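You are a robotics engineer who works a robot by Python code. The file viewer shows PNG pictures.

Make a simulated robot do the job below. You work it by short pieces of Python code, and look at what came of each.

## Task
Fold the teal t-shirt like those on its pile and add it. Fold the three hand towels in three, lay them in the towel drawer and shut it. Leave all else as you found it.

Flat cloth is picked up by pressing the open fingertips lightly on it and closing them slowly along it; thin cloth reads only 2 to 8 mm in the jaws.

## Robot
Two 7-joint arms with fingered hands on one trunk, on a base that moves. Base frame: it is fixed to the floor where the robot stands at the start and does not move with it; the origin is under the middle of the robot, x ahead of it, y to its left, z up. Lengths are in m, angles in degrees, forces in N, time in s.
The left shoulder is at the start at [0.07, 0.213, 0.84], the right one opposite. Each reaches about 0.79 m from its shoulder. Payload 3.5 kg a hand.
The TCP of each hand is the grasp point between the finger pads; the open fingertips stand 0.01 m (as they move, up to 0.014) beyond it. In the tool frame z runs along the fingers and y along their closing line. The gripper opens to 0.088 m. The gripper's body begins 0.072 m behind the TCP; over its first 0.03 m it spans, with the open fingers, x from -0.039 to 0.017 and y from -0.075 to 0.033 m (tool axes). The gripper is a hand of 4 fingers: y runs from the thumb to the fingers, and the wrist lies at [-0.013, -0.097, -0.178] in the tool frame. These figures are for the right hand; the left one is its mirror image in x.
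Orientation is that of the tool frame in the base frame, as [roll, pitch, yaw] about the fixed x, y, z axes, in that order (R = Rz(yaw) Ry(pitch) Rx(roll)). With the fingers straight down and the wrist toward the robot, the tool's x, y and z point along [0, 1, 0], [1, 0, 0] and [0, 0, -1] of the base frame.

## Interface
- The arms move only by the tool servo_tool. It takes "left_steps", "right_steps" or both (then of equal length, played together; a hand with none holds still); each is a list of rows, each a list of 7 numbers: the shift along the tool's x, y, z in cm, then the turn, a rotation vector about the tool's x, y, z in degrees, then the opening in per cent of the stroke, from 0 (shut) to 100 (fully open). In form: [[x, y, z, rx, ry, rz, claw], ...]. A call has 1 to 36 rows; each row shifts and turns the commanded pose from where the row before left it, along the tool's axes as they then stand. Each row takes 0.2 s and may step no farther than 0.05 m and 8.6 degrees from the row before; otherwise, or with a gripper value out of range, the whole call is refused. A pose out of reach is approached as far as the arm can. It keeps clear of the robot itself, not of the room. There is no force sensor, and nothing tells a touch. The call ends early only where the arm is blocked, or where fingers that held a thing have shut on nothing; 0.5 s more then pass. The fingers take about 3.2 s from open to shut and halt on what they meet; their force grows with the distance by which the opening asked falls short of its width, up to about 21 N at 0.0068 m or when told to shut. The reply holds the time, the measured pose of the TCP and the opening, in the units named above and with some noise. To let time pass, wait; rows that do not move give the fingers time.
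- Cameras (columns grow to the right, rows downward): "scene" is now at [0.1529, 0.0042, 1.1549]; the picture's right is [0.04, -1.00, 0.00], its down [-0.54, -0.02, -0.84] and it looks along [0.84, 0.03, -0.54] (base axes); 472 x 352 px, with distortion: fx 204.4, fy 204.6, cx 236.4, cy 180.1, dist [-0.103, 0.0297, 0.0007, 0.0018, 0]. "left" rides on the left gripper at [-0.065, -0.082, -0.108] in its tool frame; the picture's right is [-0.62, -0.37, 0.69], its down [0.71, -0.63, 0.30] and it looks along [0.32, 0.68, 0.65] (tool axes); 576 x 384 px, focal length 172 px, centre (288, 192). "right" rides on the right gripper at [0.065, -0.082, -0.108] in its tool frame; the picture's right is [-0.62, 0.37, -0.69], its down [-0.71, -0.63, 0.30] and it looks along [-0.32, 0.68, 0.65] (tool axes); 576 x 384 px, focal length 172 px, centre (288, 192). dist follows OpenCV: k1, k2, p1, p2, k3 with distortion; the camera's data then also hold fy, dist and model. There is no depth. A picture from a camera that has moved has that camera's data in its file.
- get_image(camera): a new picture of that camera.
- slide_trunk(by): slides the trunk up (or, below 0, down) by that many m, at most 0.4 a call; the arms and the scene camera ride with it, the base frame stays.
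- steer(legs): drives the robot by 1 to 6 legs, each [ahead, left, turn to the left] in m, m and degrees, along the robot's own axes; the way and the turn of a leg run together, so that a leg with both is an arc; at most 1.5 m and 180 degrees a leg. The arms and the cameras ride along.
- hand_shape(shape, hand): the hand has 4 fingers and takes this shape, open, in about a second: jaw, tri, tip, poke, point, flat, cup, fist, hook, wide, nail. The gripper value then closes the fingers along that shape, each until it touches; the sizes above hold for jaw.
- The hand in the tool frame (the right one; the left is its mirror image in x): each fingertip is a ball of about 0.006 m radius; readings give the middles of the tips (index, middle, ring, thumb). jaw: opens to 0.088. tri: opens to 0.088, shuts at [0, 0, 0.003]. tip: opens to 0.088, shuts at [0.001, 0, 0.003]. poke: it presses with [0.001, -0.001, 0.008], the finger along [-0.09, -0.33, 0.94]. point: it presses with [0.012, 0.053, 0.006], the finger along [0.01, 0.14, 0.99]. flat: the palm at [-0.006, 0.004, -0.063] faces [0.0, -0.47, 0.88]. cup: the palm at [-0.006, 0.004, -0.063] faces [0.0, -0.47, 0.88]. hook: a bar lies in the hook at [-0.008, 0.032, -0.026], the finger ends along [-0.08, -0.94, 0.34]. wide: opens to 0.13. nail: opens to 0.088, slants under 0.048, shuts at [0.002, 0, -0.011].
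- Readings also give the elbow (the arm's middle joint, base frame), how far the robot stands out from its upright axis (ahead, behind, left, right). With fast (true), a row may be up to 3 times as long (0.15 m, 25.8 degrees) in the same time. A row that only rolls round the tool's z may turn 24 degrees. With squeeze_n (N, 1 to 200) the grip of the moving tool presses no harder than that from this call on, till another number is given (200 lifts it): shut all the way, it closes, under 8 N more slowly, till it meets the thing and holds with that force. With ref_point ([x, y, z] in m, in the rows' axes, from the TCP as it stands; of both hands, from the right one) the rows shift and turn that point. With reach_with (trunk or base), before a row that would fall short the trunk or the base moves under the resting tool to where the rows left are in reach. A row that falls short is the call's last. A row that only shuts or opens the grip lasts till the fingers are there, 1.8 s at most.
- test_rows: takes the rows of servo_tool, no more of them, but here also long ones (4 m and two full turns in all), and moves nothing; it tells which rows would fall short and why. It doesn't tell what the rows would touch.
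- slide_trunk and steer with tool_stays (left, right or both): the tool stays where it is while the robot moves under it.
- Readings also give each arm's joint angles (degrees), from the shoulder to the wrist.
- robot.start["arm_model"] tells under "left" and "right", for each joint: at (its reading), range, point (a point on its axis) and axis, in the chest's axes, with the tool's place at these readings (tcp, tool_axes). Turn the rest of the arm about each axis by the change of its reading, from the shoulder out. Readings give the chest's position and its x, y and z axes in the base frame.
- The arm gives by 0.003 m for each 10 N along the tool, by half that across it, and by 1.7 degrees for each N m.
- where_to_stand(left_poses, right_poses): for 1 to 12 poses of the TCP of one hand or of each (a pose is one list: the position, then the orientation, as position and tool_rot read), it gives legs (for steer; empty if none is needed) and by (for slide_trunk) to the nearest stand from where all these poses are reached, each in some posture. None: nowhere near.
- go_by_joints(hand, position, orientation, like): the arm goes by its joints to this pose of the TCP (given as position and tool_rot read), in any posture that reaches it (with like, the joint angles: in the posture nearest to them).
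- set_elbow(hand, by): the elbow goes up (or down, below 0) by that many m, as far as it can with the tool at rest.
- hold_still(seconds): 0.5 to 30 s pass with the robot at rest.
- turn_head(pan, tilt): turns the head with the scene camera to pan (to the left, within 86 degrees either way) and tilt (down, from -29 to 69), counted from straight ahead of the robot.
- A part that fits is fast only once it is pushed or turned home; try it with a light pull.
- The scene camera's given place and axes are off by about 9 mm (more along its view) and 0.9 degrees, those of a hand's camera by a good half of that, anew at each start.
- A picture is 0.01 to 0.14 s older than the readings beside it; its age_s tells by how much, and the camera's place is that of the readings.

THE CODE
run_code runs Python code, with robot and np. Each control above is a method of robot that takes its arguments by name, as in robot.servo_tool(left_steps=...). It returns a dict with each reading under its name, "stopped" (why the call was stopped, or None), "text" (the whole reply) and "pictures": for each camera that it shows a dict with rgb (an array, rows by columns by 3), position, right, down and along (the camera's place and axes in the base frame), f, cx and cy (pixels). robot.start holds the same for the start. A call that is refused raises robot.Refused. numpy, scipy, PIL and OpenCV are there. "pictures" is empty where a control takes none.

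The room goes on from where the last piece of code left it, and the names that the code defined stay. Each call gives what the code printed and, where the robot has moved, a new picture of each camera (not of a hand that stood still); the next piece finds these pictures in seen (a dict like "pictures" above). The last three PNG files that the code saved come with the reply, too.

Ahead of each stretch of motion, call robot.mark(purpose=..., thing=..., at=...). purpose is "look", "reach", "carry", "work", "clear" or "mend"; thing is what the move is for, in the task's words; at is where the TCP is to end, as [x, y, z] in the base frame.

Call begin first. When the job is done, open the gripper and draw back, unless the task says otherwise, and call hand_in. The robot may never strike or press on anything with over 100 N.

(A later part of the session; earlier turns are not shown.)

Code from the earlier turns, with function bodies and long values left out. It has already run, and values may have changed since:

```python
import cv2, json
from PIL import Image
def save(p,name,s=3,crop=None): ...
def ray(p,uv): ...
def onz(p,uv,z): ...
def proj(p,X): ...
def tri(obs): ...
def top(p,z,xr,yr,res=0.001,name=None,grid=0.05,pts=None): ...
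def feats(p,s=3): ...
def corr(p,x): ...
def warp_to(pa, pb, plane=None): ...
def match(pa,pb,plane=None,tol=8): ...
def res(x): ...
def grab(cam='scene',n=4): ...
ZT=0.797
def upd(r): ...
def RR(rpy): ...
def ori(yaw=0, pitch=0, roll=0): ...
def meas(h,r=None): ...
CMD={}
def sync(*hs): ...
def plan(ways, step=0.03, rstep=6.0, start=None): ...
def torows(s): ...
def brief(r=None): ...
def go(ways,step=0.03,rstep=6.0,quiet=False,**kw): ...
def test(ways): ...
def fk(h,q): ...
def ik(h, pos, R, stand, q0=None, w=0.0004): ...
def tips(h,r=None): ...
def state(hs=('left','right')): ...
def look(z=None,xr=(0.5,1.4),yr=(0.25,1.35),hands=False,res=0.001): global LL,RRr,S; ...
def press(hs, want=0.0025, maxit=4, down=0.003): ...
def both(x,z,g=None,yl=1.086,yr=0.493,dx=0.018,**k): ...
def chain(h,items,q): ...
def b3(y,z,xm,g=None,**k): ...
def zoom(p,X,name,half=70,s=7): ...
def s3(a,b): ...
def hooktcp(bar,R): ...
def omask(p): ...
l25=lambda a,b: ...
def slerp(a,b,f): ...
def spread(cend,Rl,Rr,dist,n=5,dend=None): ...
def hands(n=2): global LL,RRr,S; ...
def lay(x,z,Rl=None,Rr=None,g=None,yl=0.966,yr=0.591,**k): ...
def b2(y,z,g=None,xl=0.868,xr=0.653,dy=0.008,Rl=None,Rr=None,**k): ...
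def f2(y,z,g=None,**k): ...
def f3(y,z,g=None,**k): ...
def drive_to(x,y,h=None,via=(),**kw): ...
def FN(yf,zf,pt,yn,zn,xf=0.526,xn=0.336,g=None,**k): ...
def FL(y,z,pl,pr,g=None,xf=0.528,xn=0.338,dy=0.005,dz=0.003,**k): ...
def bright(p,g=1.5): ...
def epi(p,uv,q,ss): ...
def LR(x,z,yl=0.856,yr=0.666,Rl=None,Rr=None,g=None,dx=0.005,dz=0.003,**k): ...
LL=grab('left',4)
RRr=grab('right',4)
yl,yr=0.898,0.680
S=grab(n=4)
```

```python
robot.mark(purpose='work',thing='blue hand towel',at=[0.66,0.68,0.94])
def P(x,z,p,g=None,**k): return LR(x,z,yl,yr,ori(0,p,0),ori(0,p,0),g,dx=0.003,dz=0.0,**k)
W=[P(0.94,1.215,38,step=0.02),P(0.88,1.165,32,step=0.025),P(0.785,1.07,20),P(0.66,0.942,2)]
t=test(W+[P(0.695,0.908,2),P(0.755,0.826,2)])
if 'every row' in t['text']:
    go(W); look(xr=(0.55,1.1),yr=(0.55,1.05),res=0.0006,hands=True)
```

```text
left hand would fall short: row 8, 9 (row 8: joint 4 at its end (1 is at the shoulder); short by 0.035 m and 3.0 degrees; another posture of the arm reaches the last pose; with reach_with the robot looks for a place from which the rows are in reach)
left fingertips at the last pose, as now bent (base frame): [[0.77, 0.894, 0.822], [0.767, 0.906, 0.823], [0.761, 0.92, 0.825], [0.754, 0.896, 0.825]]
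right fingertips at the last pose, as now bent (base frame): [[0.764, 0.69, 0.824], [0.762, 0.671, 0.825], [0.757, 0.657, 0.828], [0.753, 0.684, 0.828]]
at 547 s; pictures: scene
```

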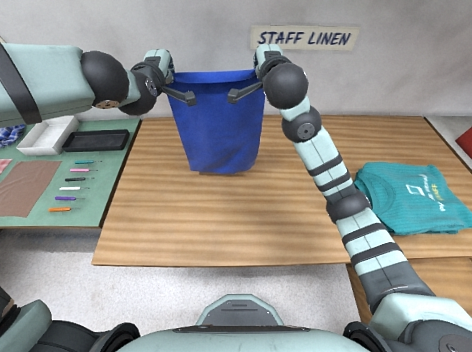

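```python
for sh,pt in [(0.03,0),(0.04,-5),(0.02,-12),(0.05,0)]:
    W=[P(0.94+sh,1.215,38,step=0.02),P(0.88+sh,1.165,30,step=0.025),P(0.785+sh,1.07,14),P(0.66+sh,0.942,pt)]
    print(sh,pt,end=' ')
    seq=plan(W+[P(0.695+sh,0.908,pt/2),P(0.755+sh,0.826,0),P(0.82+sh,0.82,0),P(0.92+sh,0.86,0),P(0.92+sh,0.81,0)],0.1,30)
    print(robot.test_rows(**{h+'_steps':torows(s) for h,s in seq.items()})['text'].split('\n')[0][:200])
```

```text
0.03 0 every row is in reach
0.04 -5 every row is in reach
0.02 -12 right hand would fall short: row 11 (row 11: joint 3, 6 at its end (1 is at the shoulder); short by 0.039 m and 6.0 degrees; another posture of the arm reaches the last pose; with reach_with the robot
0.05 0 every row is in reach
at 548 s; pictures: scene
```

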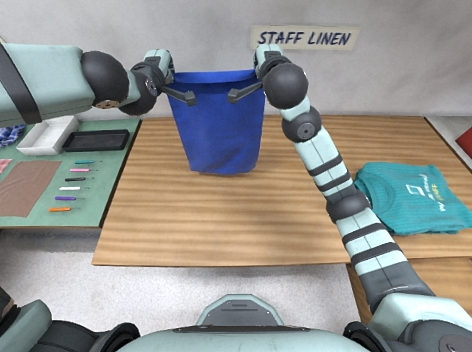

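```python
sh=0.04
W=[P(0.995,1.245,40),P(0.975,1.21,37,step=0.02),P(0.88+sh,1.165,30,step=0.025),P(0.785+sh,1.07,14),P(0.66+sh,0.942,-2)]
t=test(W)
if 'every row' in t['text']:
    go(W); look(xr=(0.55,1.1),yr=(0.55,1.05),res=0.0006,hands=True)
```

```text
every row is in reach
left fingertips at the last pose, as now bent (base frame): [[0.715, 0.894, 0.937], [0.713, 0.906, 0.938], [0.707, 0.92, 0.94], [0.7, 0.896, 0.941]]
right fingertips at the last pose, as now bent (base frame): [[0.709, 0.689, 0.939], [0.707, 0.67, 0.94], [0.702, 0.656, 0.943], [0.698, 0.683, 0.943]]
left [0.7014, 0.8956, 0.9415] [-178.0, -0.2, 90.2] w 0.0059 err mm [-1.6 -2.4 -0.5] q [124.3, 16.8, 36.1, 140.5, 50.9, 38.9, 21.6] elb [0.6379, 1.0257, 1.369]
right [0.6996, 0.6794, 0.9429] [-178.2, -0.2, 90.0] w 0.0036 err mm [-0.4 -0.6  0.9] q [22.7, 23.2, 127.5, 133.4, -14.5, 106.9, -139.5] elb [0.4919, 0.441, 0.975]
t 553.1 base [0.309, 0.7561, -1.8] chest [0.311, 0.7549, 1.2265] stopped None
at 554 s; pictures: scene, right, left, s.png, t.png, h.png
```

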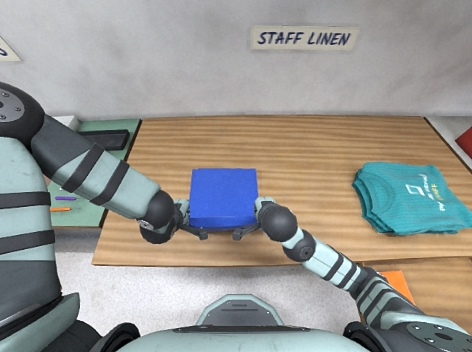

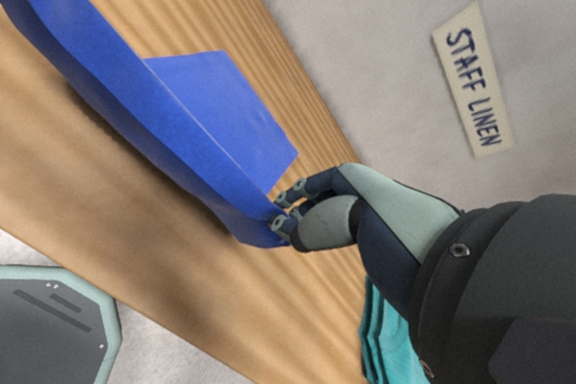

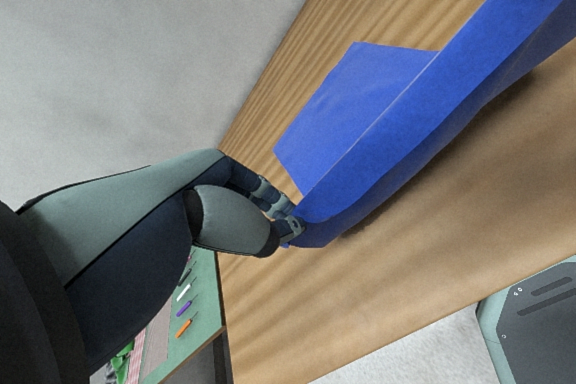

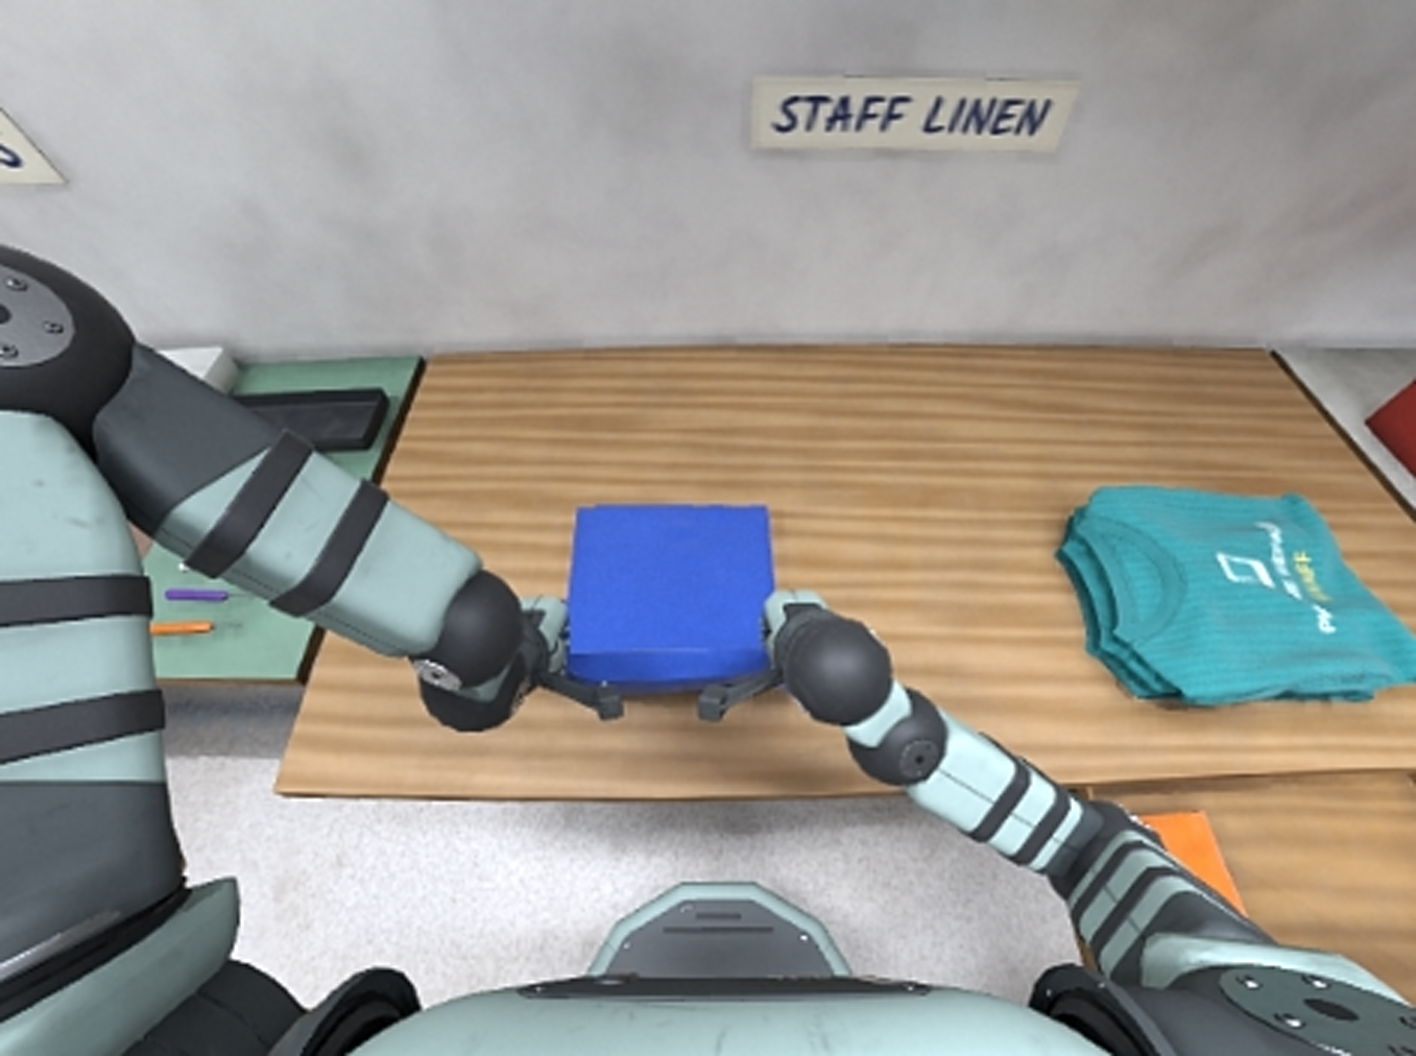

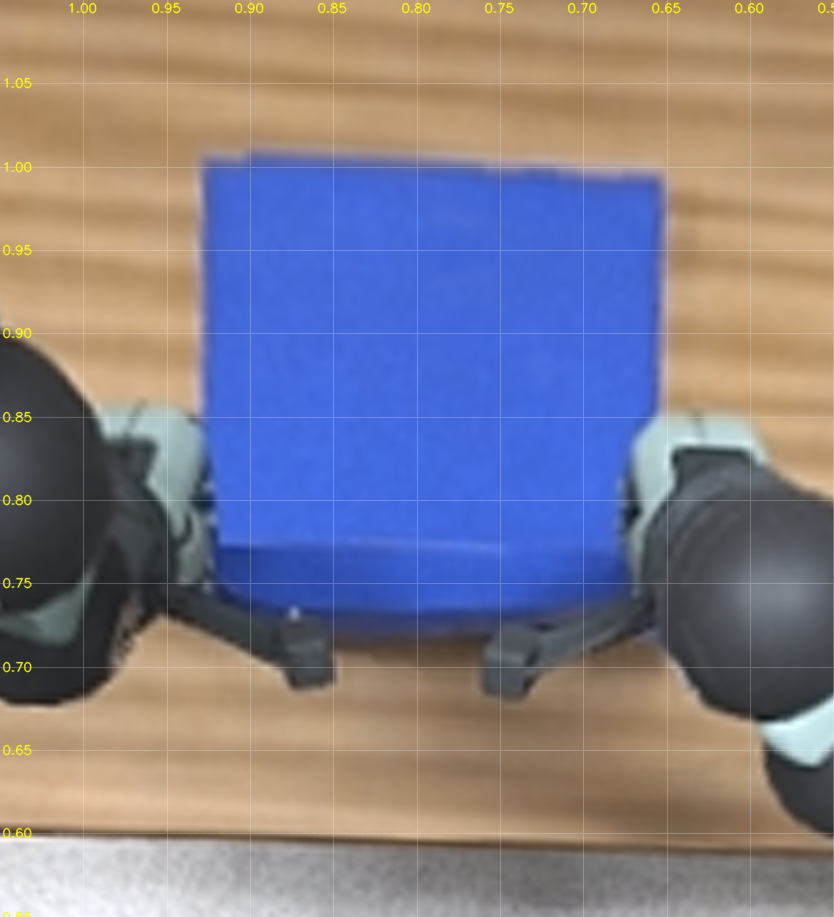

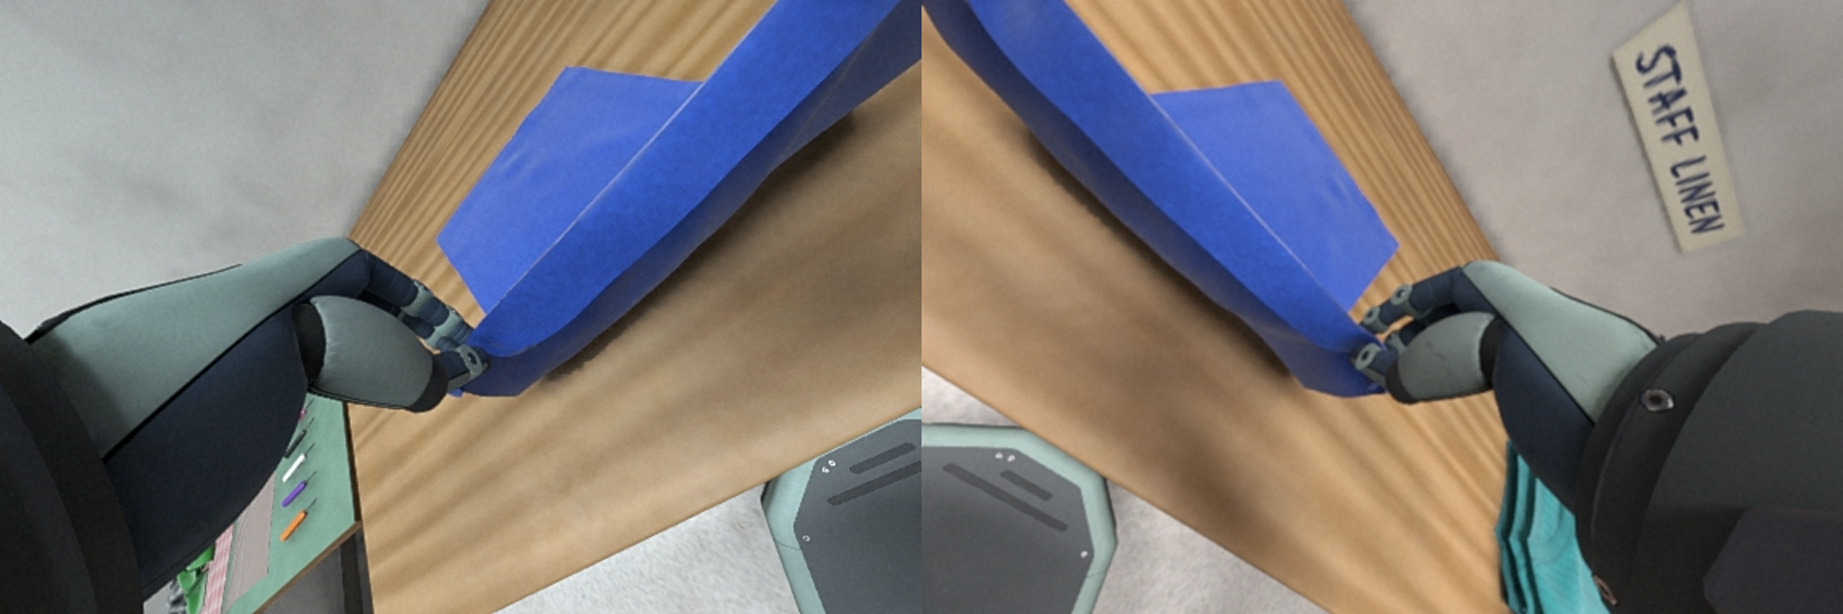

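```python
robot.mark(purpose='work',thing='blue hand towel',at=[0.803,0.68,0.822])
def Q(x,z,p,g=None,**k): return LR(x,z,yl,yr,ori(0,p,0),ori(0,p,0),g,dx=0.008,dz=0.002,**k)
W=[Q(0.73,0.908,-4,step=0.02),Q(0.78,0.85,-6,step=0.02),Q(0.798,0.820,-6,step=0.012)]
W2=[Q(0.812,0.817,-4,30,n=5),Q(0.875,0.816,0,40,step=0.012),Q(0.90,0.835,0,50,step=0.015),Q(0.975,0.86,0,62)]
t=test(W+W2)
if 'every row' in t['text']:
    go(W); state(['left','right']); look(xr=(0.55,1.1),yr=(0.55,1.05),res=0.0006,hands=True)
```

```text
every row is in reach
left fingertips at the last pose, as now bent (base frame): [[0.992, 0.895, 0.856], [0.99, 0.906, 0.856], [0.985, 0.92, 0.858], [0.977, 0.896, 0.858]]
right fingertips at the last pose, as now bent (base frame): [[0.984, 0.689, 0.86], [0.981, 0.669, 0.861], [0.977, 0.656, 0.864], [0.972, 0.683, 0.864]]
left [0.8037, 0.8957, 0.8187] [-174.0, 0.0, 90.0] w 0.0059 err mm [-2.3 -2.3 -1.3] q [101.7, 18.5, 31.8, 103.1, 29.2, 30.4, -10.8] elb [0.6712, 1.035, 1.2612]
right [0.7974, 0.6794, 0.8234] [-174.1, -0.2, 90.2] w 0.0036 err mm [-0.6 -0.6  1.4] q [15.6, 7.3, 143.8, 98.7, -15.2, 80.6, -160.1] elb [0.471, 0.5159, 0.95]
t 556.0 base [0.309, 0.7561, -1.8] chest [0.3118, 0.7551, 1.2274] stopped None
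left cmd z 0.8200 err [-2.3 -2.3 -1.3] rot [ 0.  0. -0.] tipz [0.8145 0.8152 0.8169 0.818 ] w 0.0059
right cmd z 0.8220 err [-0.6 -0.6  1.4] rot [-0.1  0.2 -0.2] tipz [0.8185 0.8188 0.8234 0.8235] w 0.0036
at 556 s; pictures: scene, right, left, s.png, t.png, h.png
```

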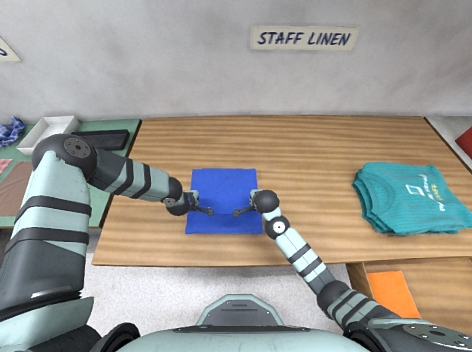

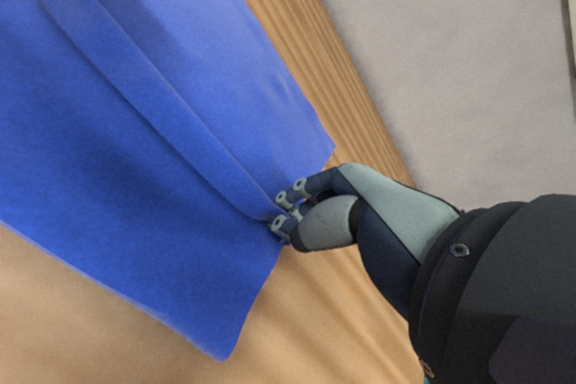

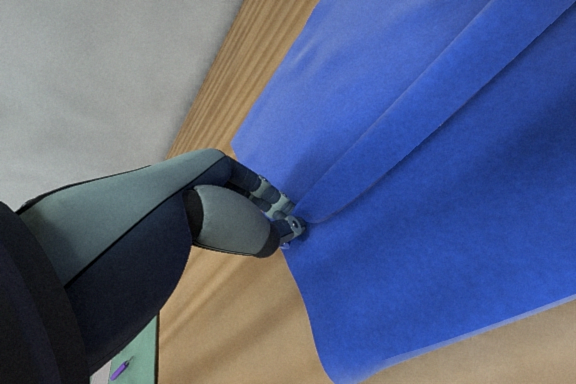

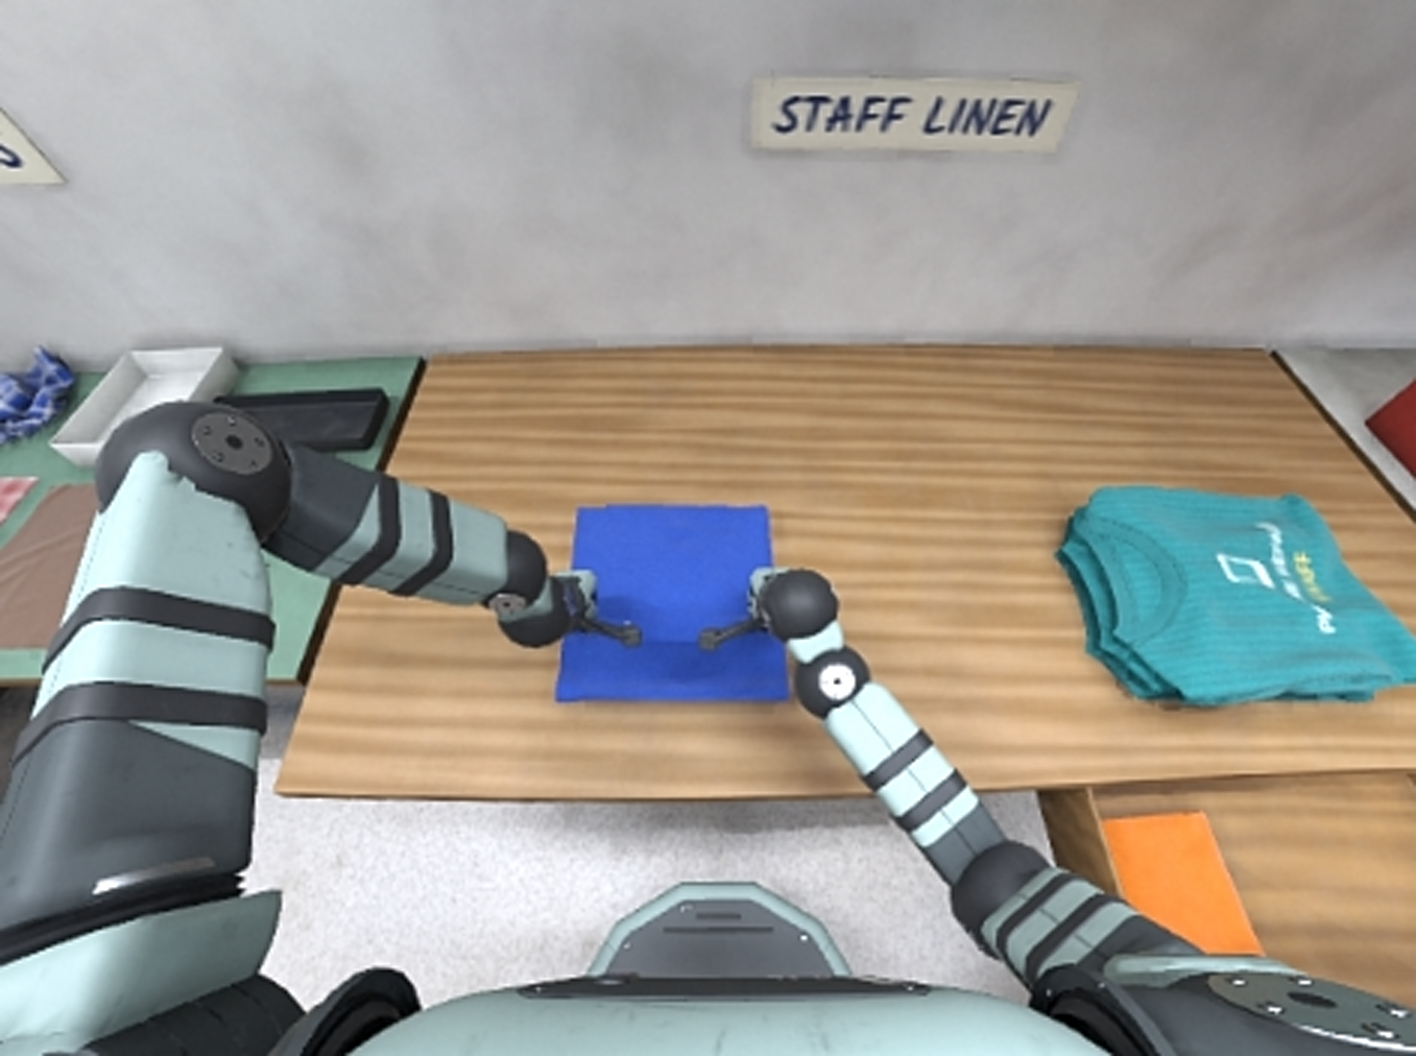

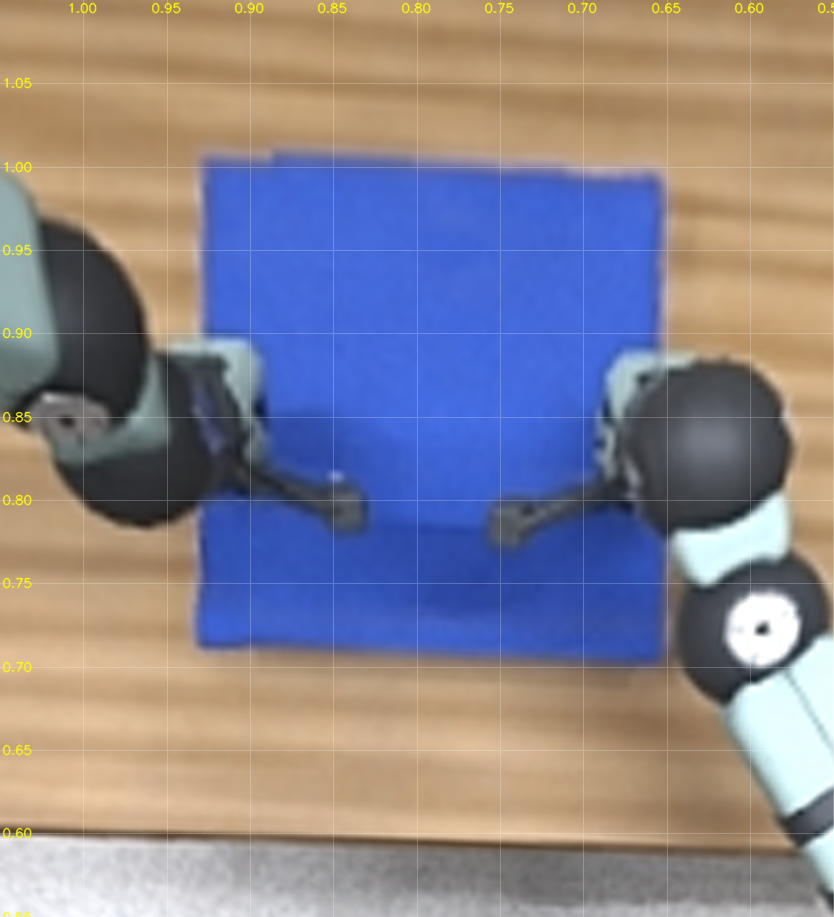

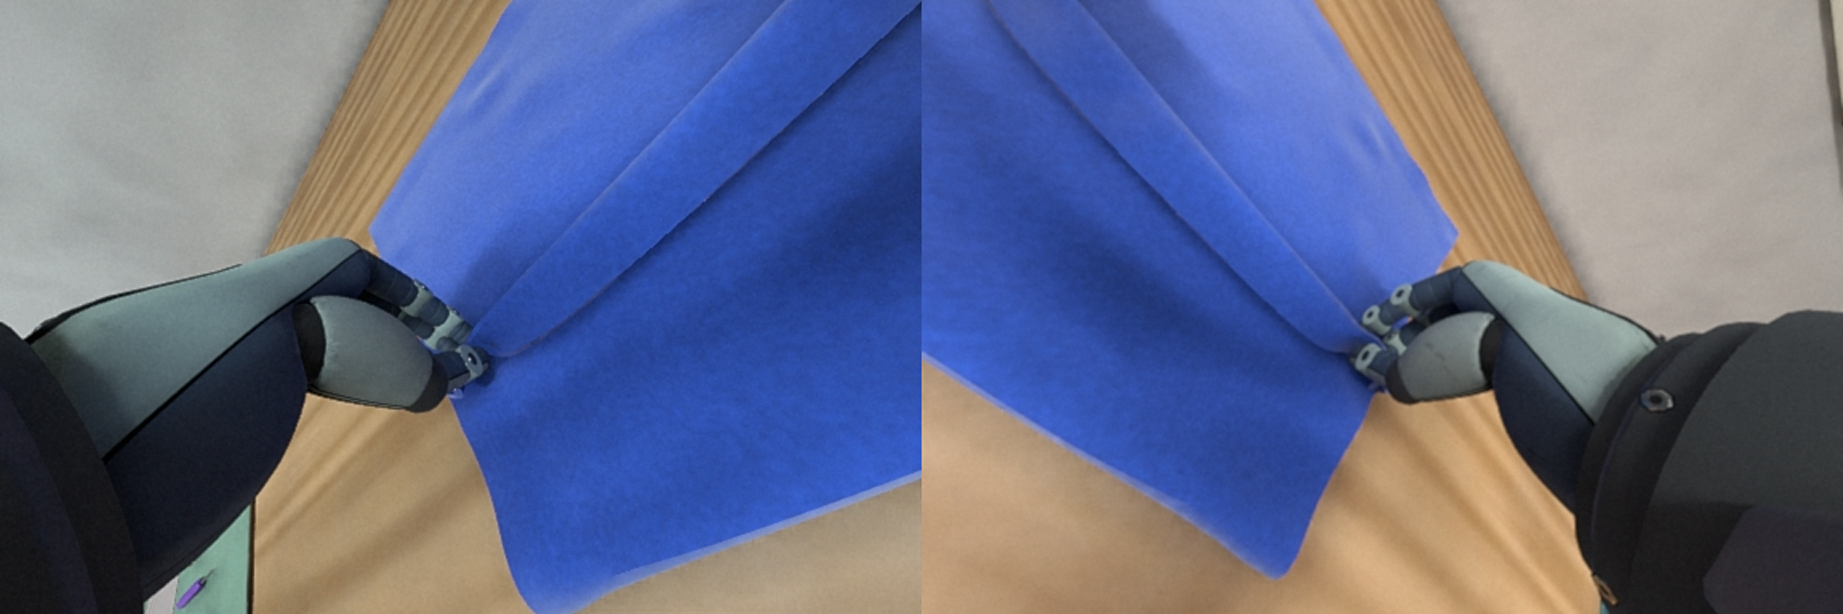

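```python
robot.mark(purpose='work',thing='blue hand towel',at=[0.90,0.68,0.84])
W2=[Q(0.811,0.816,-4,28,n=5),Q(0.885,0.815,0,36,step=0.012),Q(0.905,0.84,0,45,step=0.015)]
go(W2); look(xr=(0.55,1.1),yr=(0.55,1.05),res=0.0006,hands=True)
```

```text
left [0.9119, 0.8959, 0.8389] [-179.7, 0.1, 90.0] w 0.0386 err mm [-1.1 -2.1 -1.1] q [100.1, 14.7, 31.9, 82.3, 24.5, 19.2, -17.7] elb [0.676, 1.0151, 1.2527]
right [0.9045, 0.6799, 0.8438] [-179.8, 0.1, 89.8] w 0.0378 err mm [-0.5 -0.1  1.8] q [33.8, 6.4, 145.3, 77.1, 12.5, 69.8, -134.6] elb [0.554, 0.5169, 0.9939]
t 559.4 base [0.309, 0.7561, -1.8] chest [0.3126, 0.755, 1.2263] stopped None
at 559 s; pictures: scene, right, left, s.png, t.png, h.png
```

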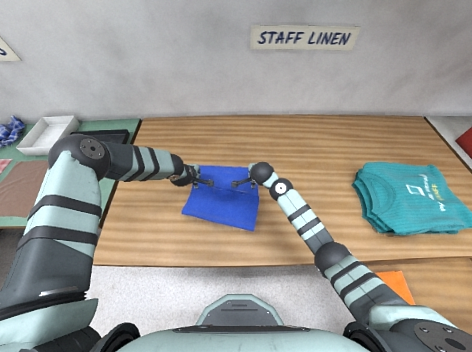

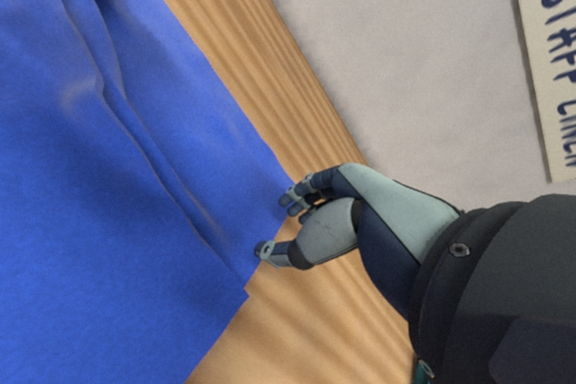

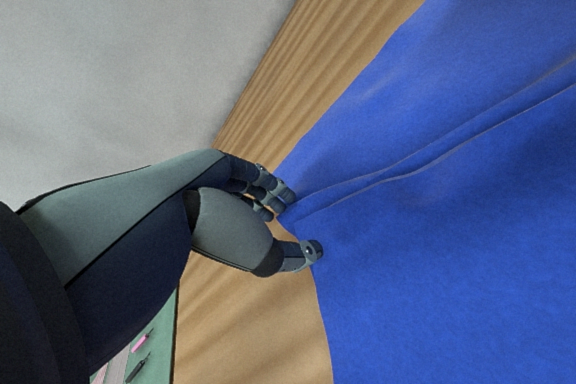

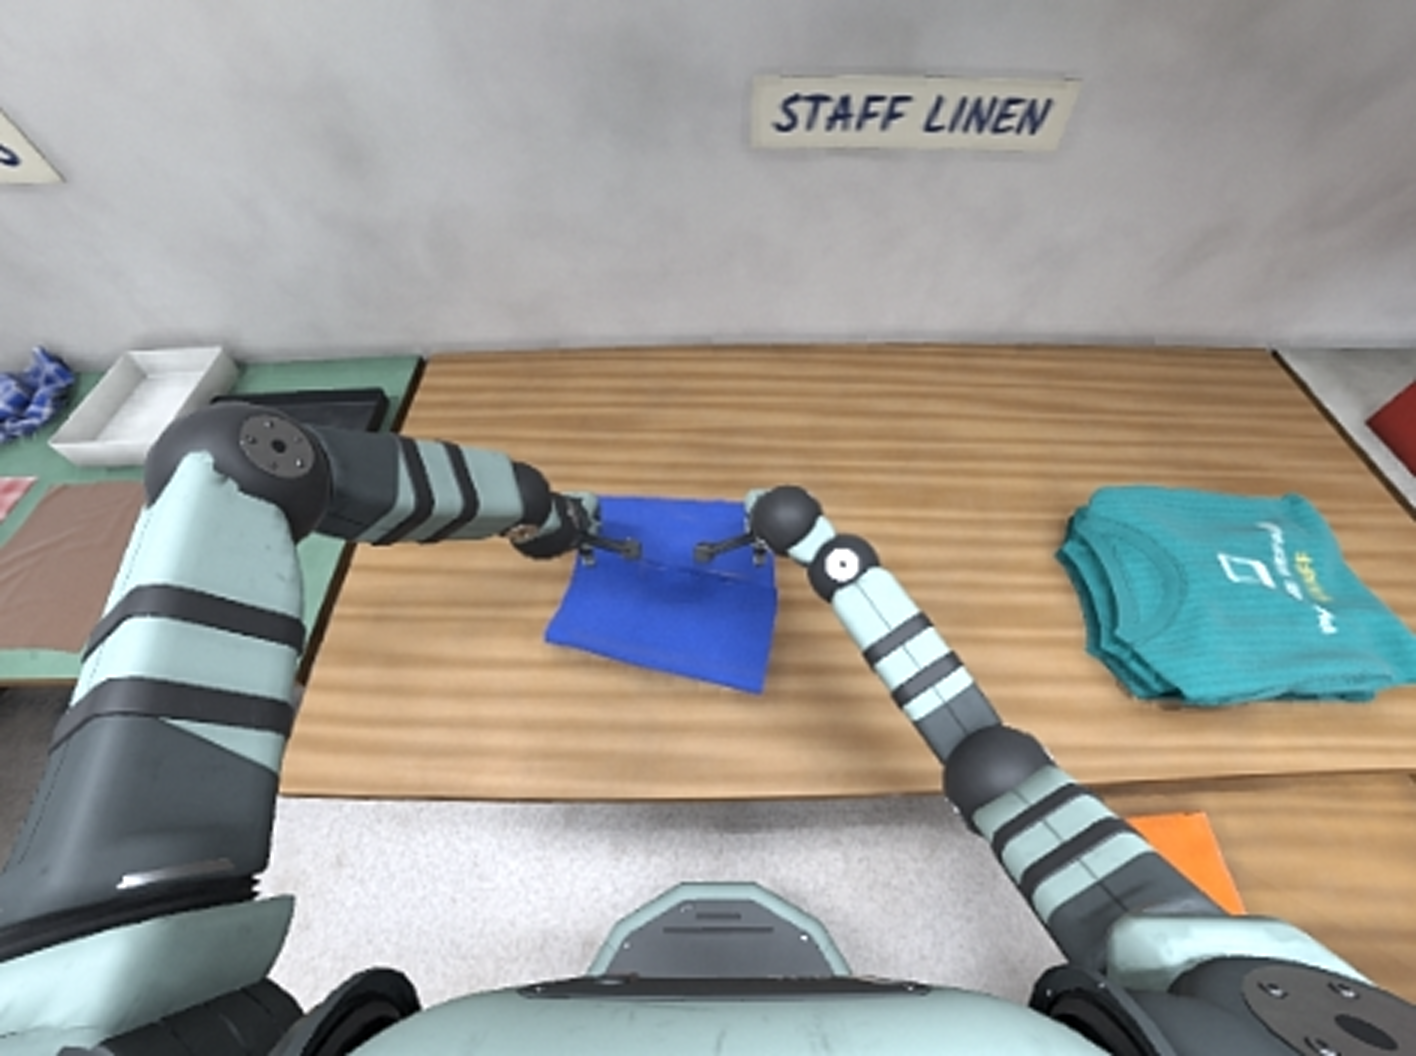

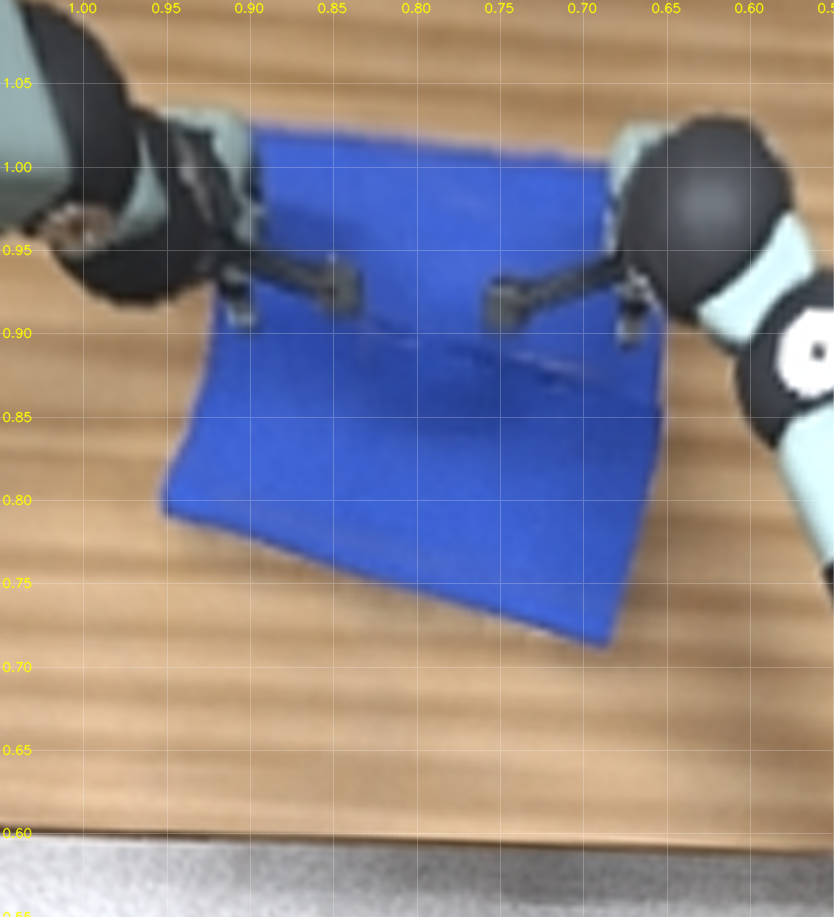

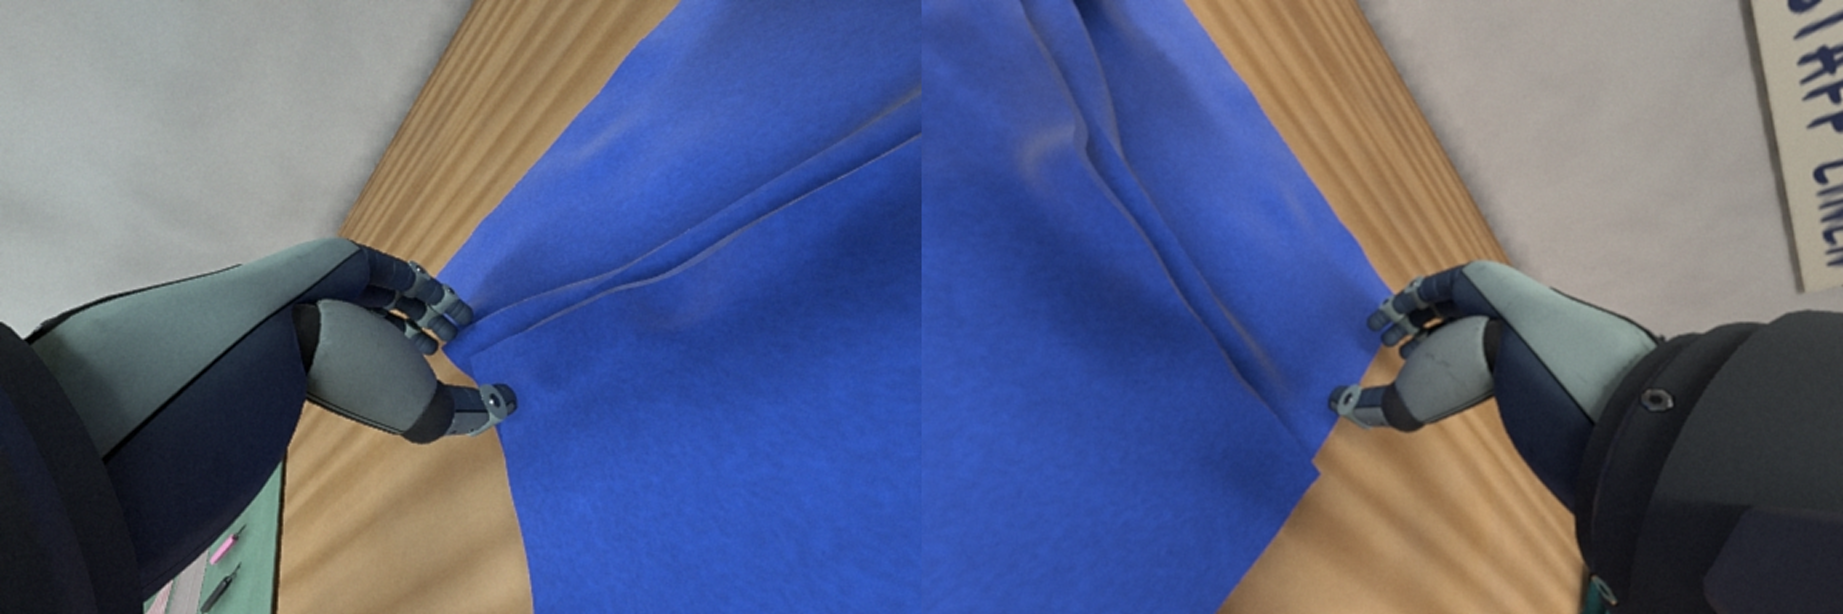

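```python
def T2(W,step=0.08):
    seq=plan(W,step,30)
    t=robot.test_rows(**{h+'_steps':torows(s) for h,s in seq.items()})['text']
    print('\n'.join(l[:260] for l in t.split('\n') if 'fingertips' not in l)); return 'every row' in t
Ry=ori(-7,0,0)
Wa=[dict(left=([1.005,0.895,0.85],Ry,62),right=([0.98,0.68,0.85],Ry,62))]
Wb=[dict(left=([1.005,0.895,0.806],),right=([0.98,0.68,0.809],))]
Ry2=ori(-15,10,0)
Wc=[dict(left=([1.01,0.875,0.885],Ry2),right=([0.955,0.665,0.885],Ry2)),dict(left=([0.93,0.895,0.925],Ry2),right=([0.875,0.685,0.925],Ry2)),dict(left=([0.83,0.92,0.83],Ry2),right=([0.77,0.71,0.83],Ry2))]
T2(Wa+Wb+Wc)
Image.fromarray(np.hstack([top(LL,ZT+0.006,(0.75,1.1),(0.6,1.0),res=0.0006),top(RRr,ZT+0.006,(0.75,1.1),(0.6,1.0),res=0.0006)])).save('a.png')
```

```text
every row is in reach
at 559 s; pictures: scene, a.png
```

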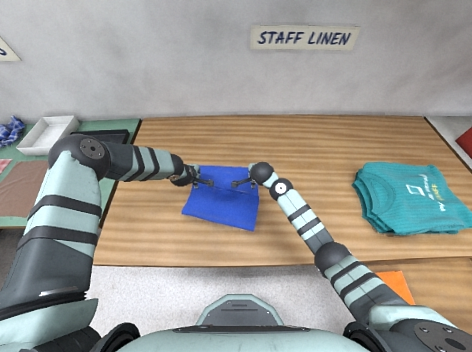

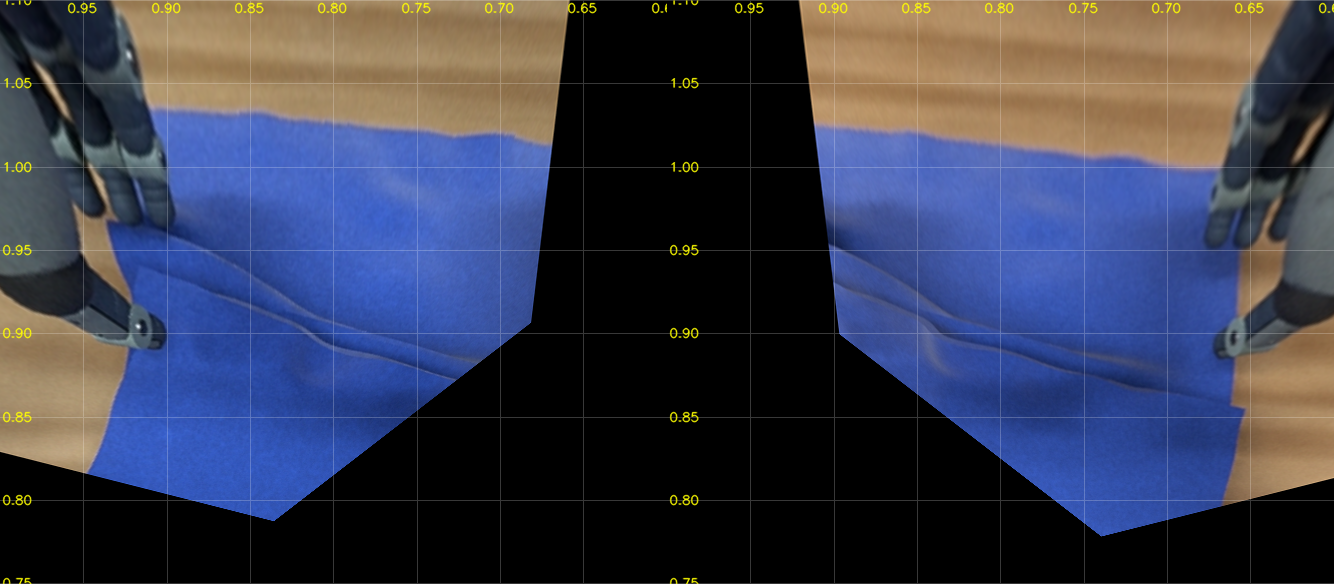

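```python
robot.mark(purpose='reach',thing='blue hand towel',at=[0.98,0.68,0.81])
go([dict(left=([1.01,0.897,0.84],Ry,60),right=([0.981,0.682,0.842],Ry,60))]); hands(2)
Image.fromarray(np.hstack([top(LL,ZT+0.004,(0.85,1.1),(0.75,1.0),res=0.0004),top(RRr,ZT+0.004,(0.85,1.1),(0.6,0.85),res=0.0004)])).save('a.png')
```

```text
left [1.0097, 0.8944, 0.8394] [-179.9, 0.2, 83.0] w 0.0518 err mm [-0.3 -2.6 -0.6] q [88.0, 6.1, 29.6, 42.8, 16.2, -6.8, -29.3] elb [0.6789, 0.972, 1.191]
right [0.9817, 0.6819, 0.8438] [-179.9, 0.0, 82.9] w 0.0532 err mm [ 0.7 -0.1  1.8] q [53.3, -0.3, 137.0, 43.4, 15.7, 56.7, -121.2] elb [0.62, 0.5521, 1.068]
t 560.8 base [0.309, 0.7561, -1.8] chest [0.3126, 0.755, 1.2265] stopped None
at 561 s; pictures: scene, right, left, s.png, h.png, a.png
```

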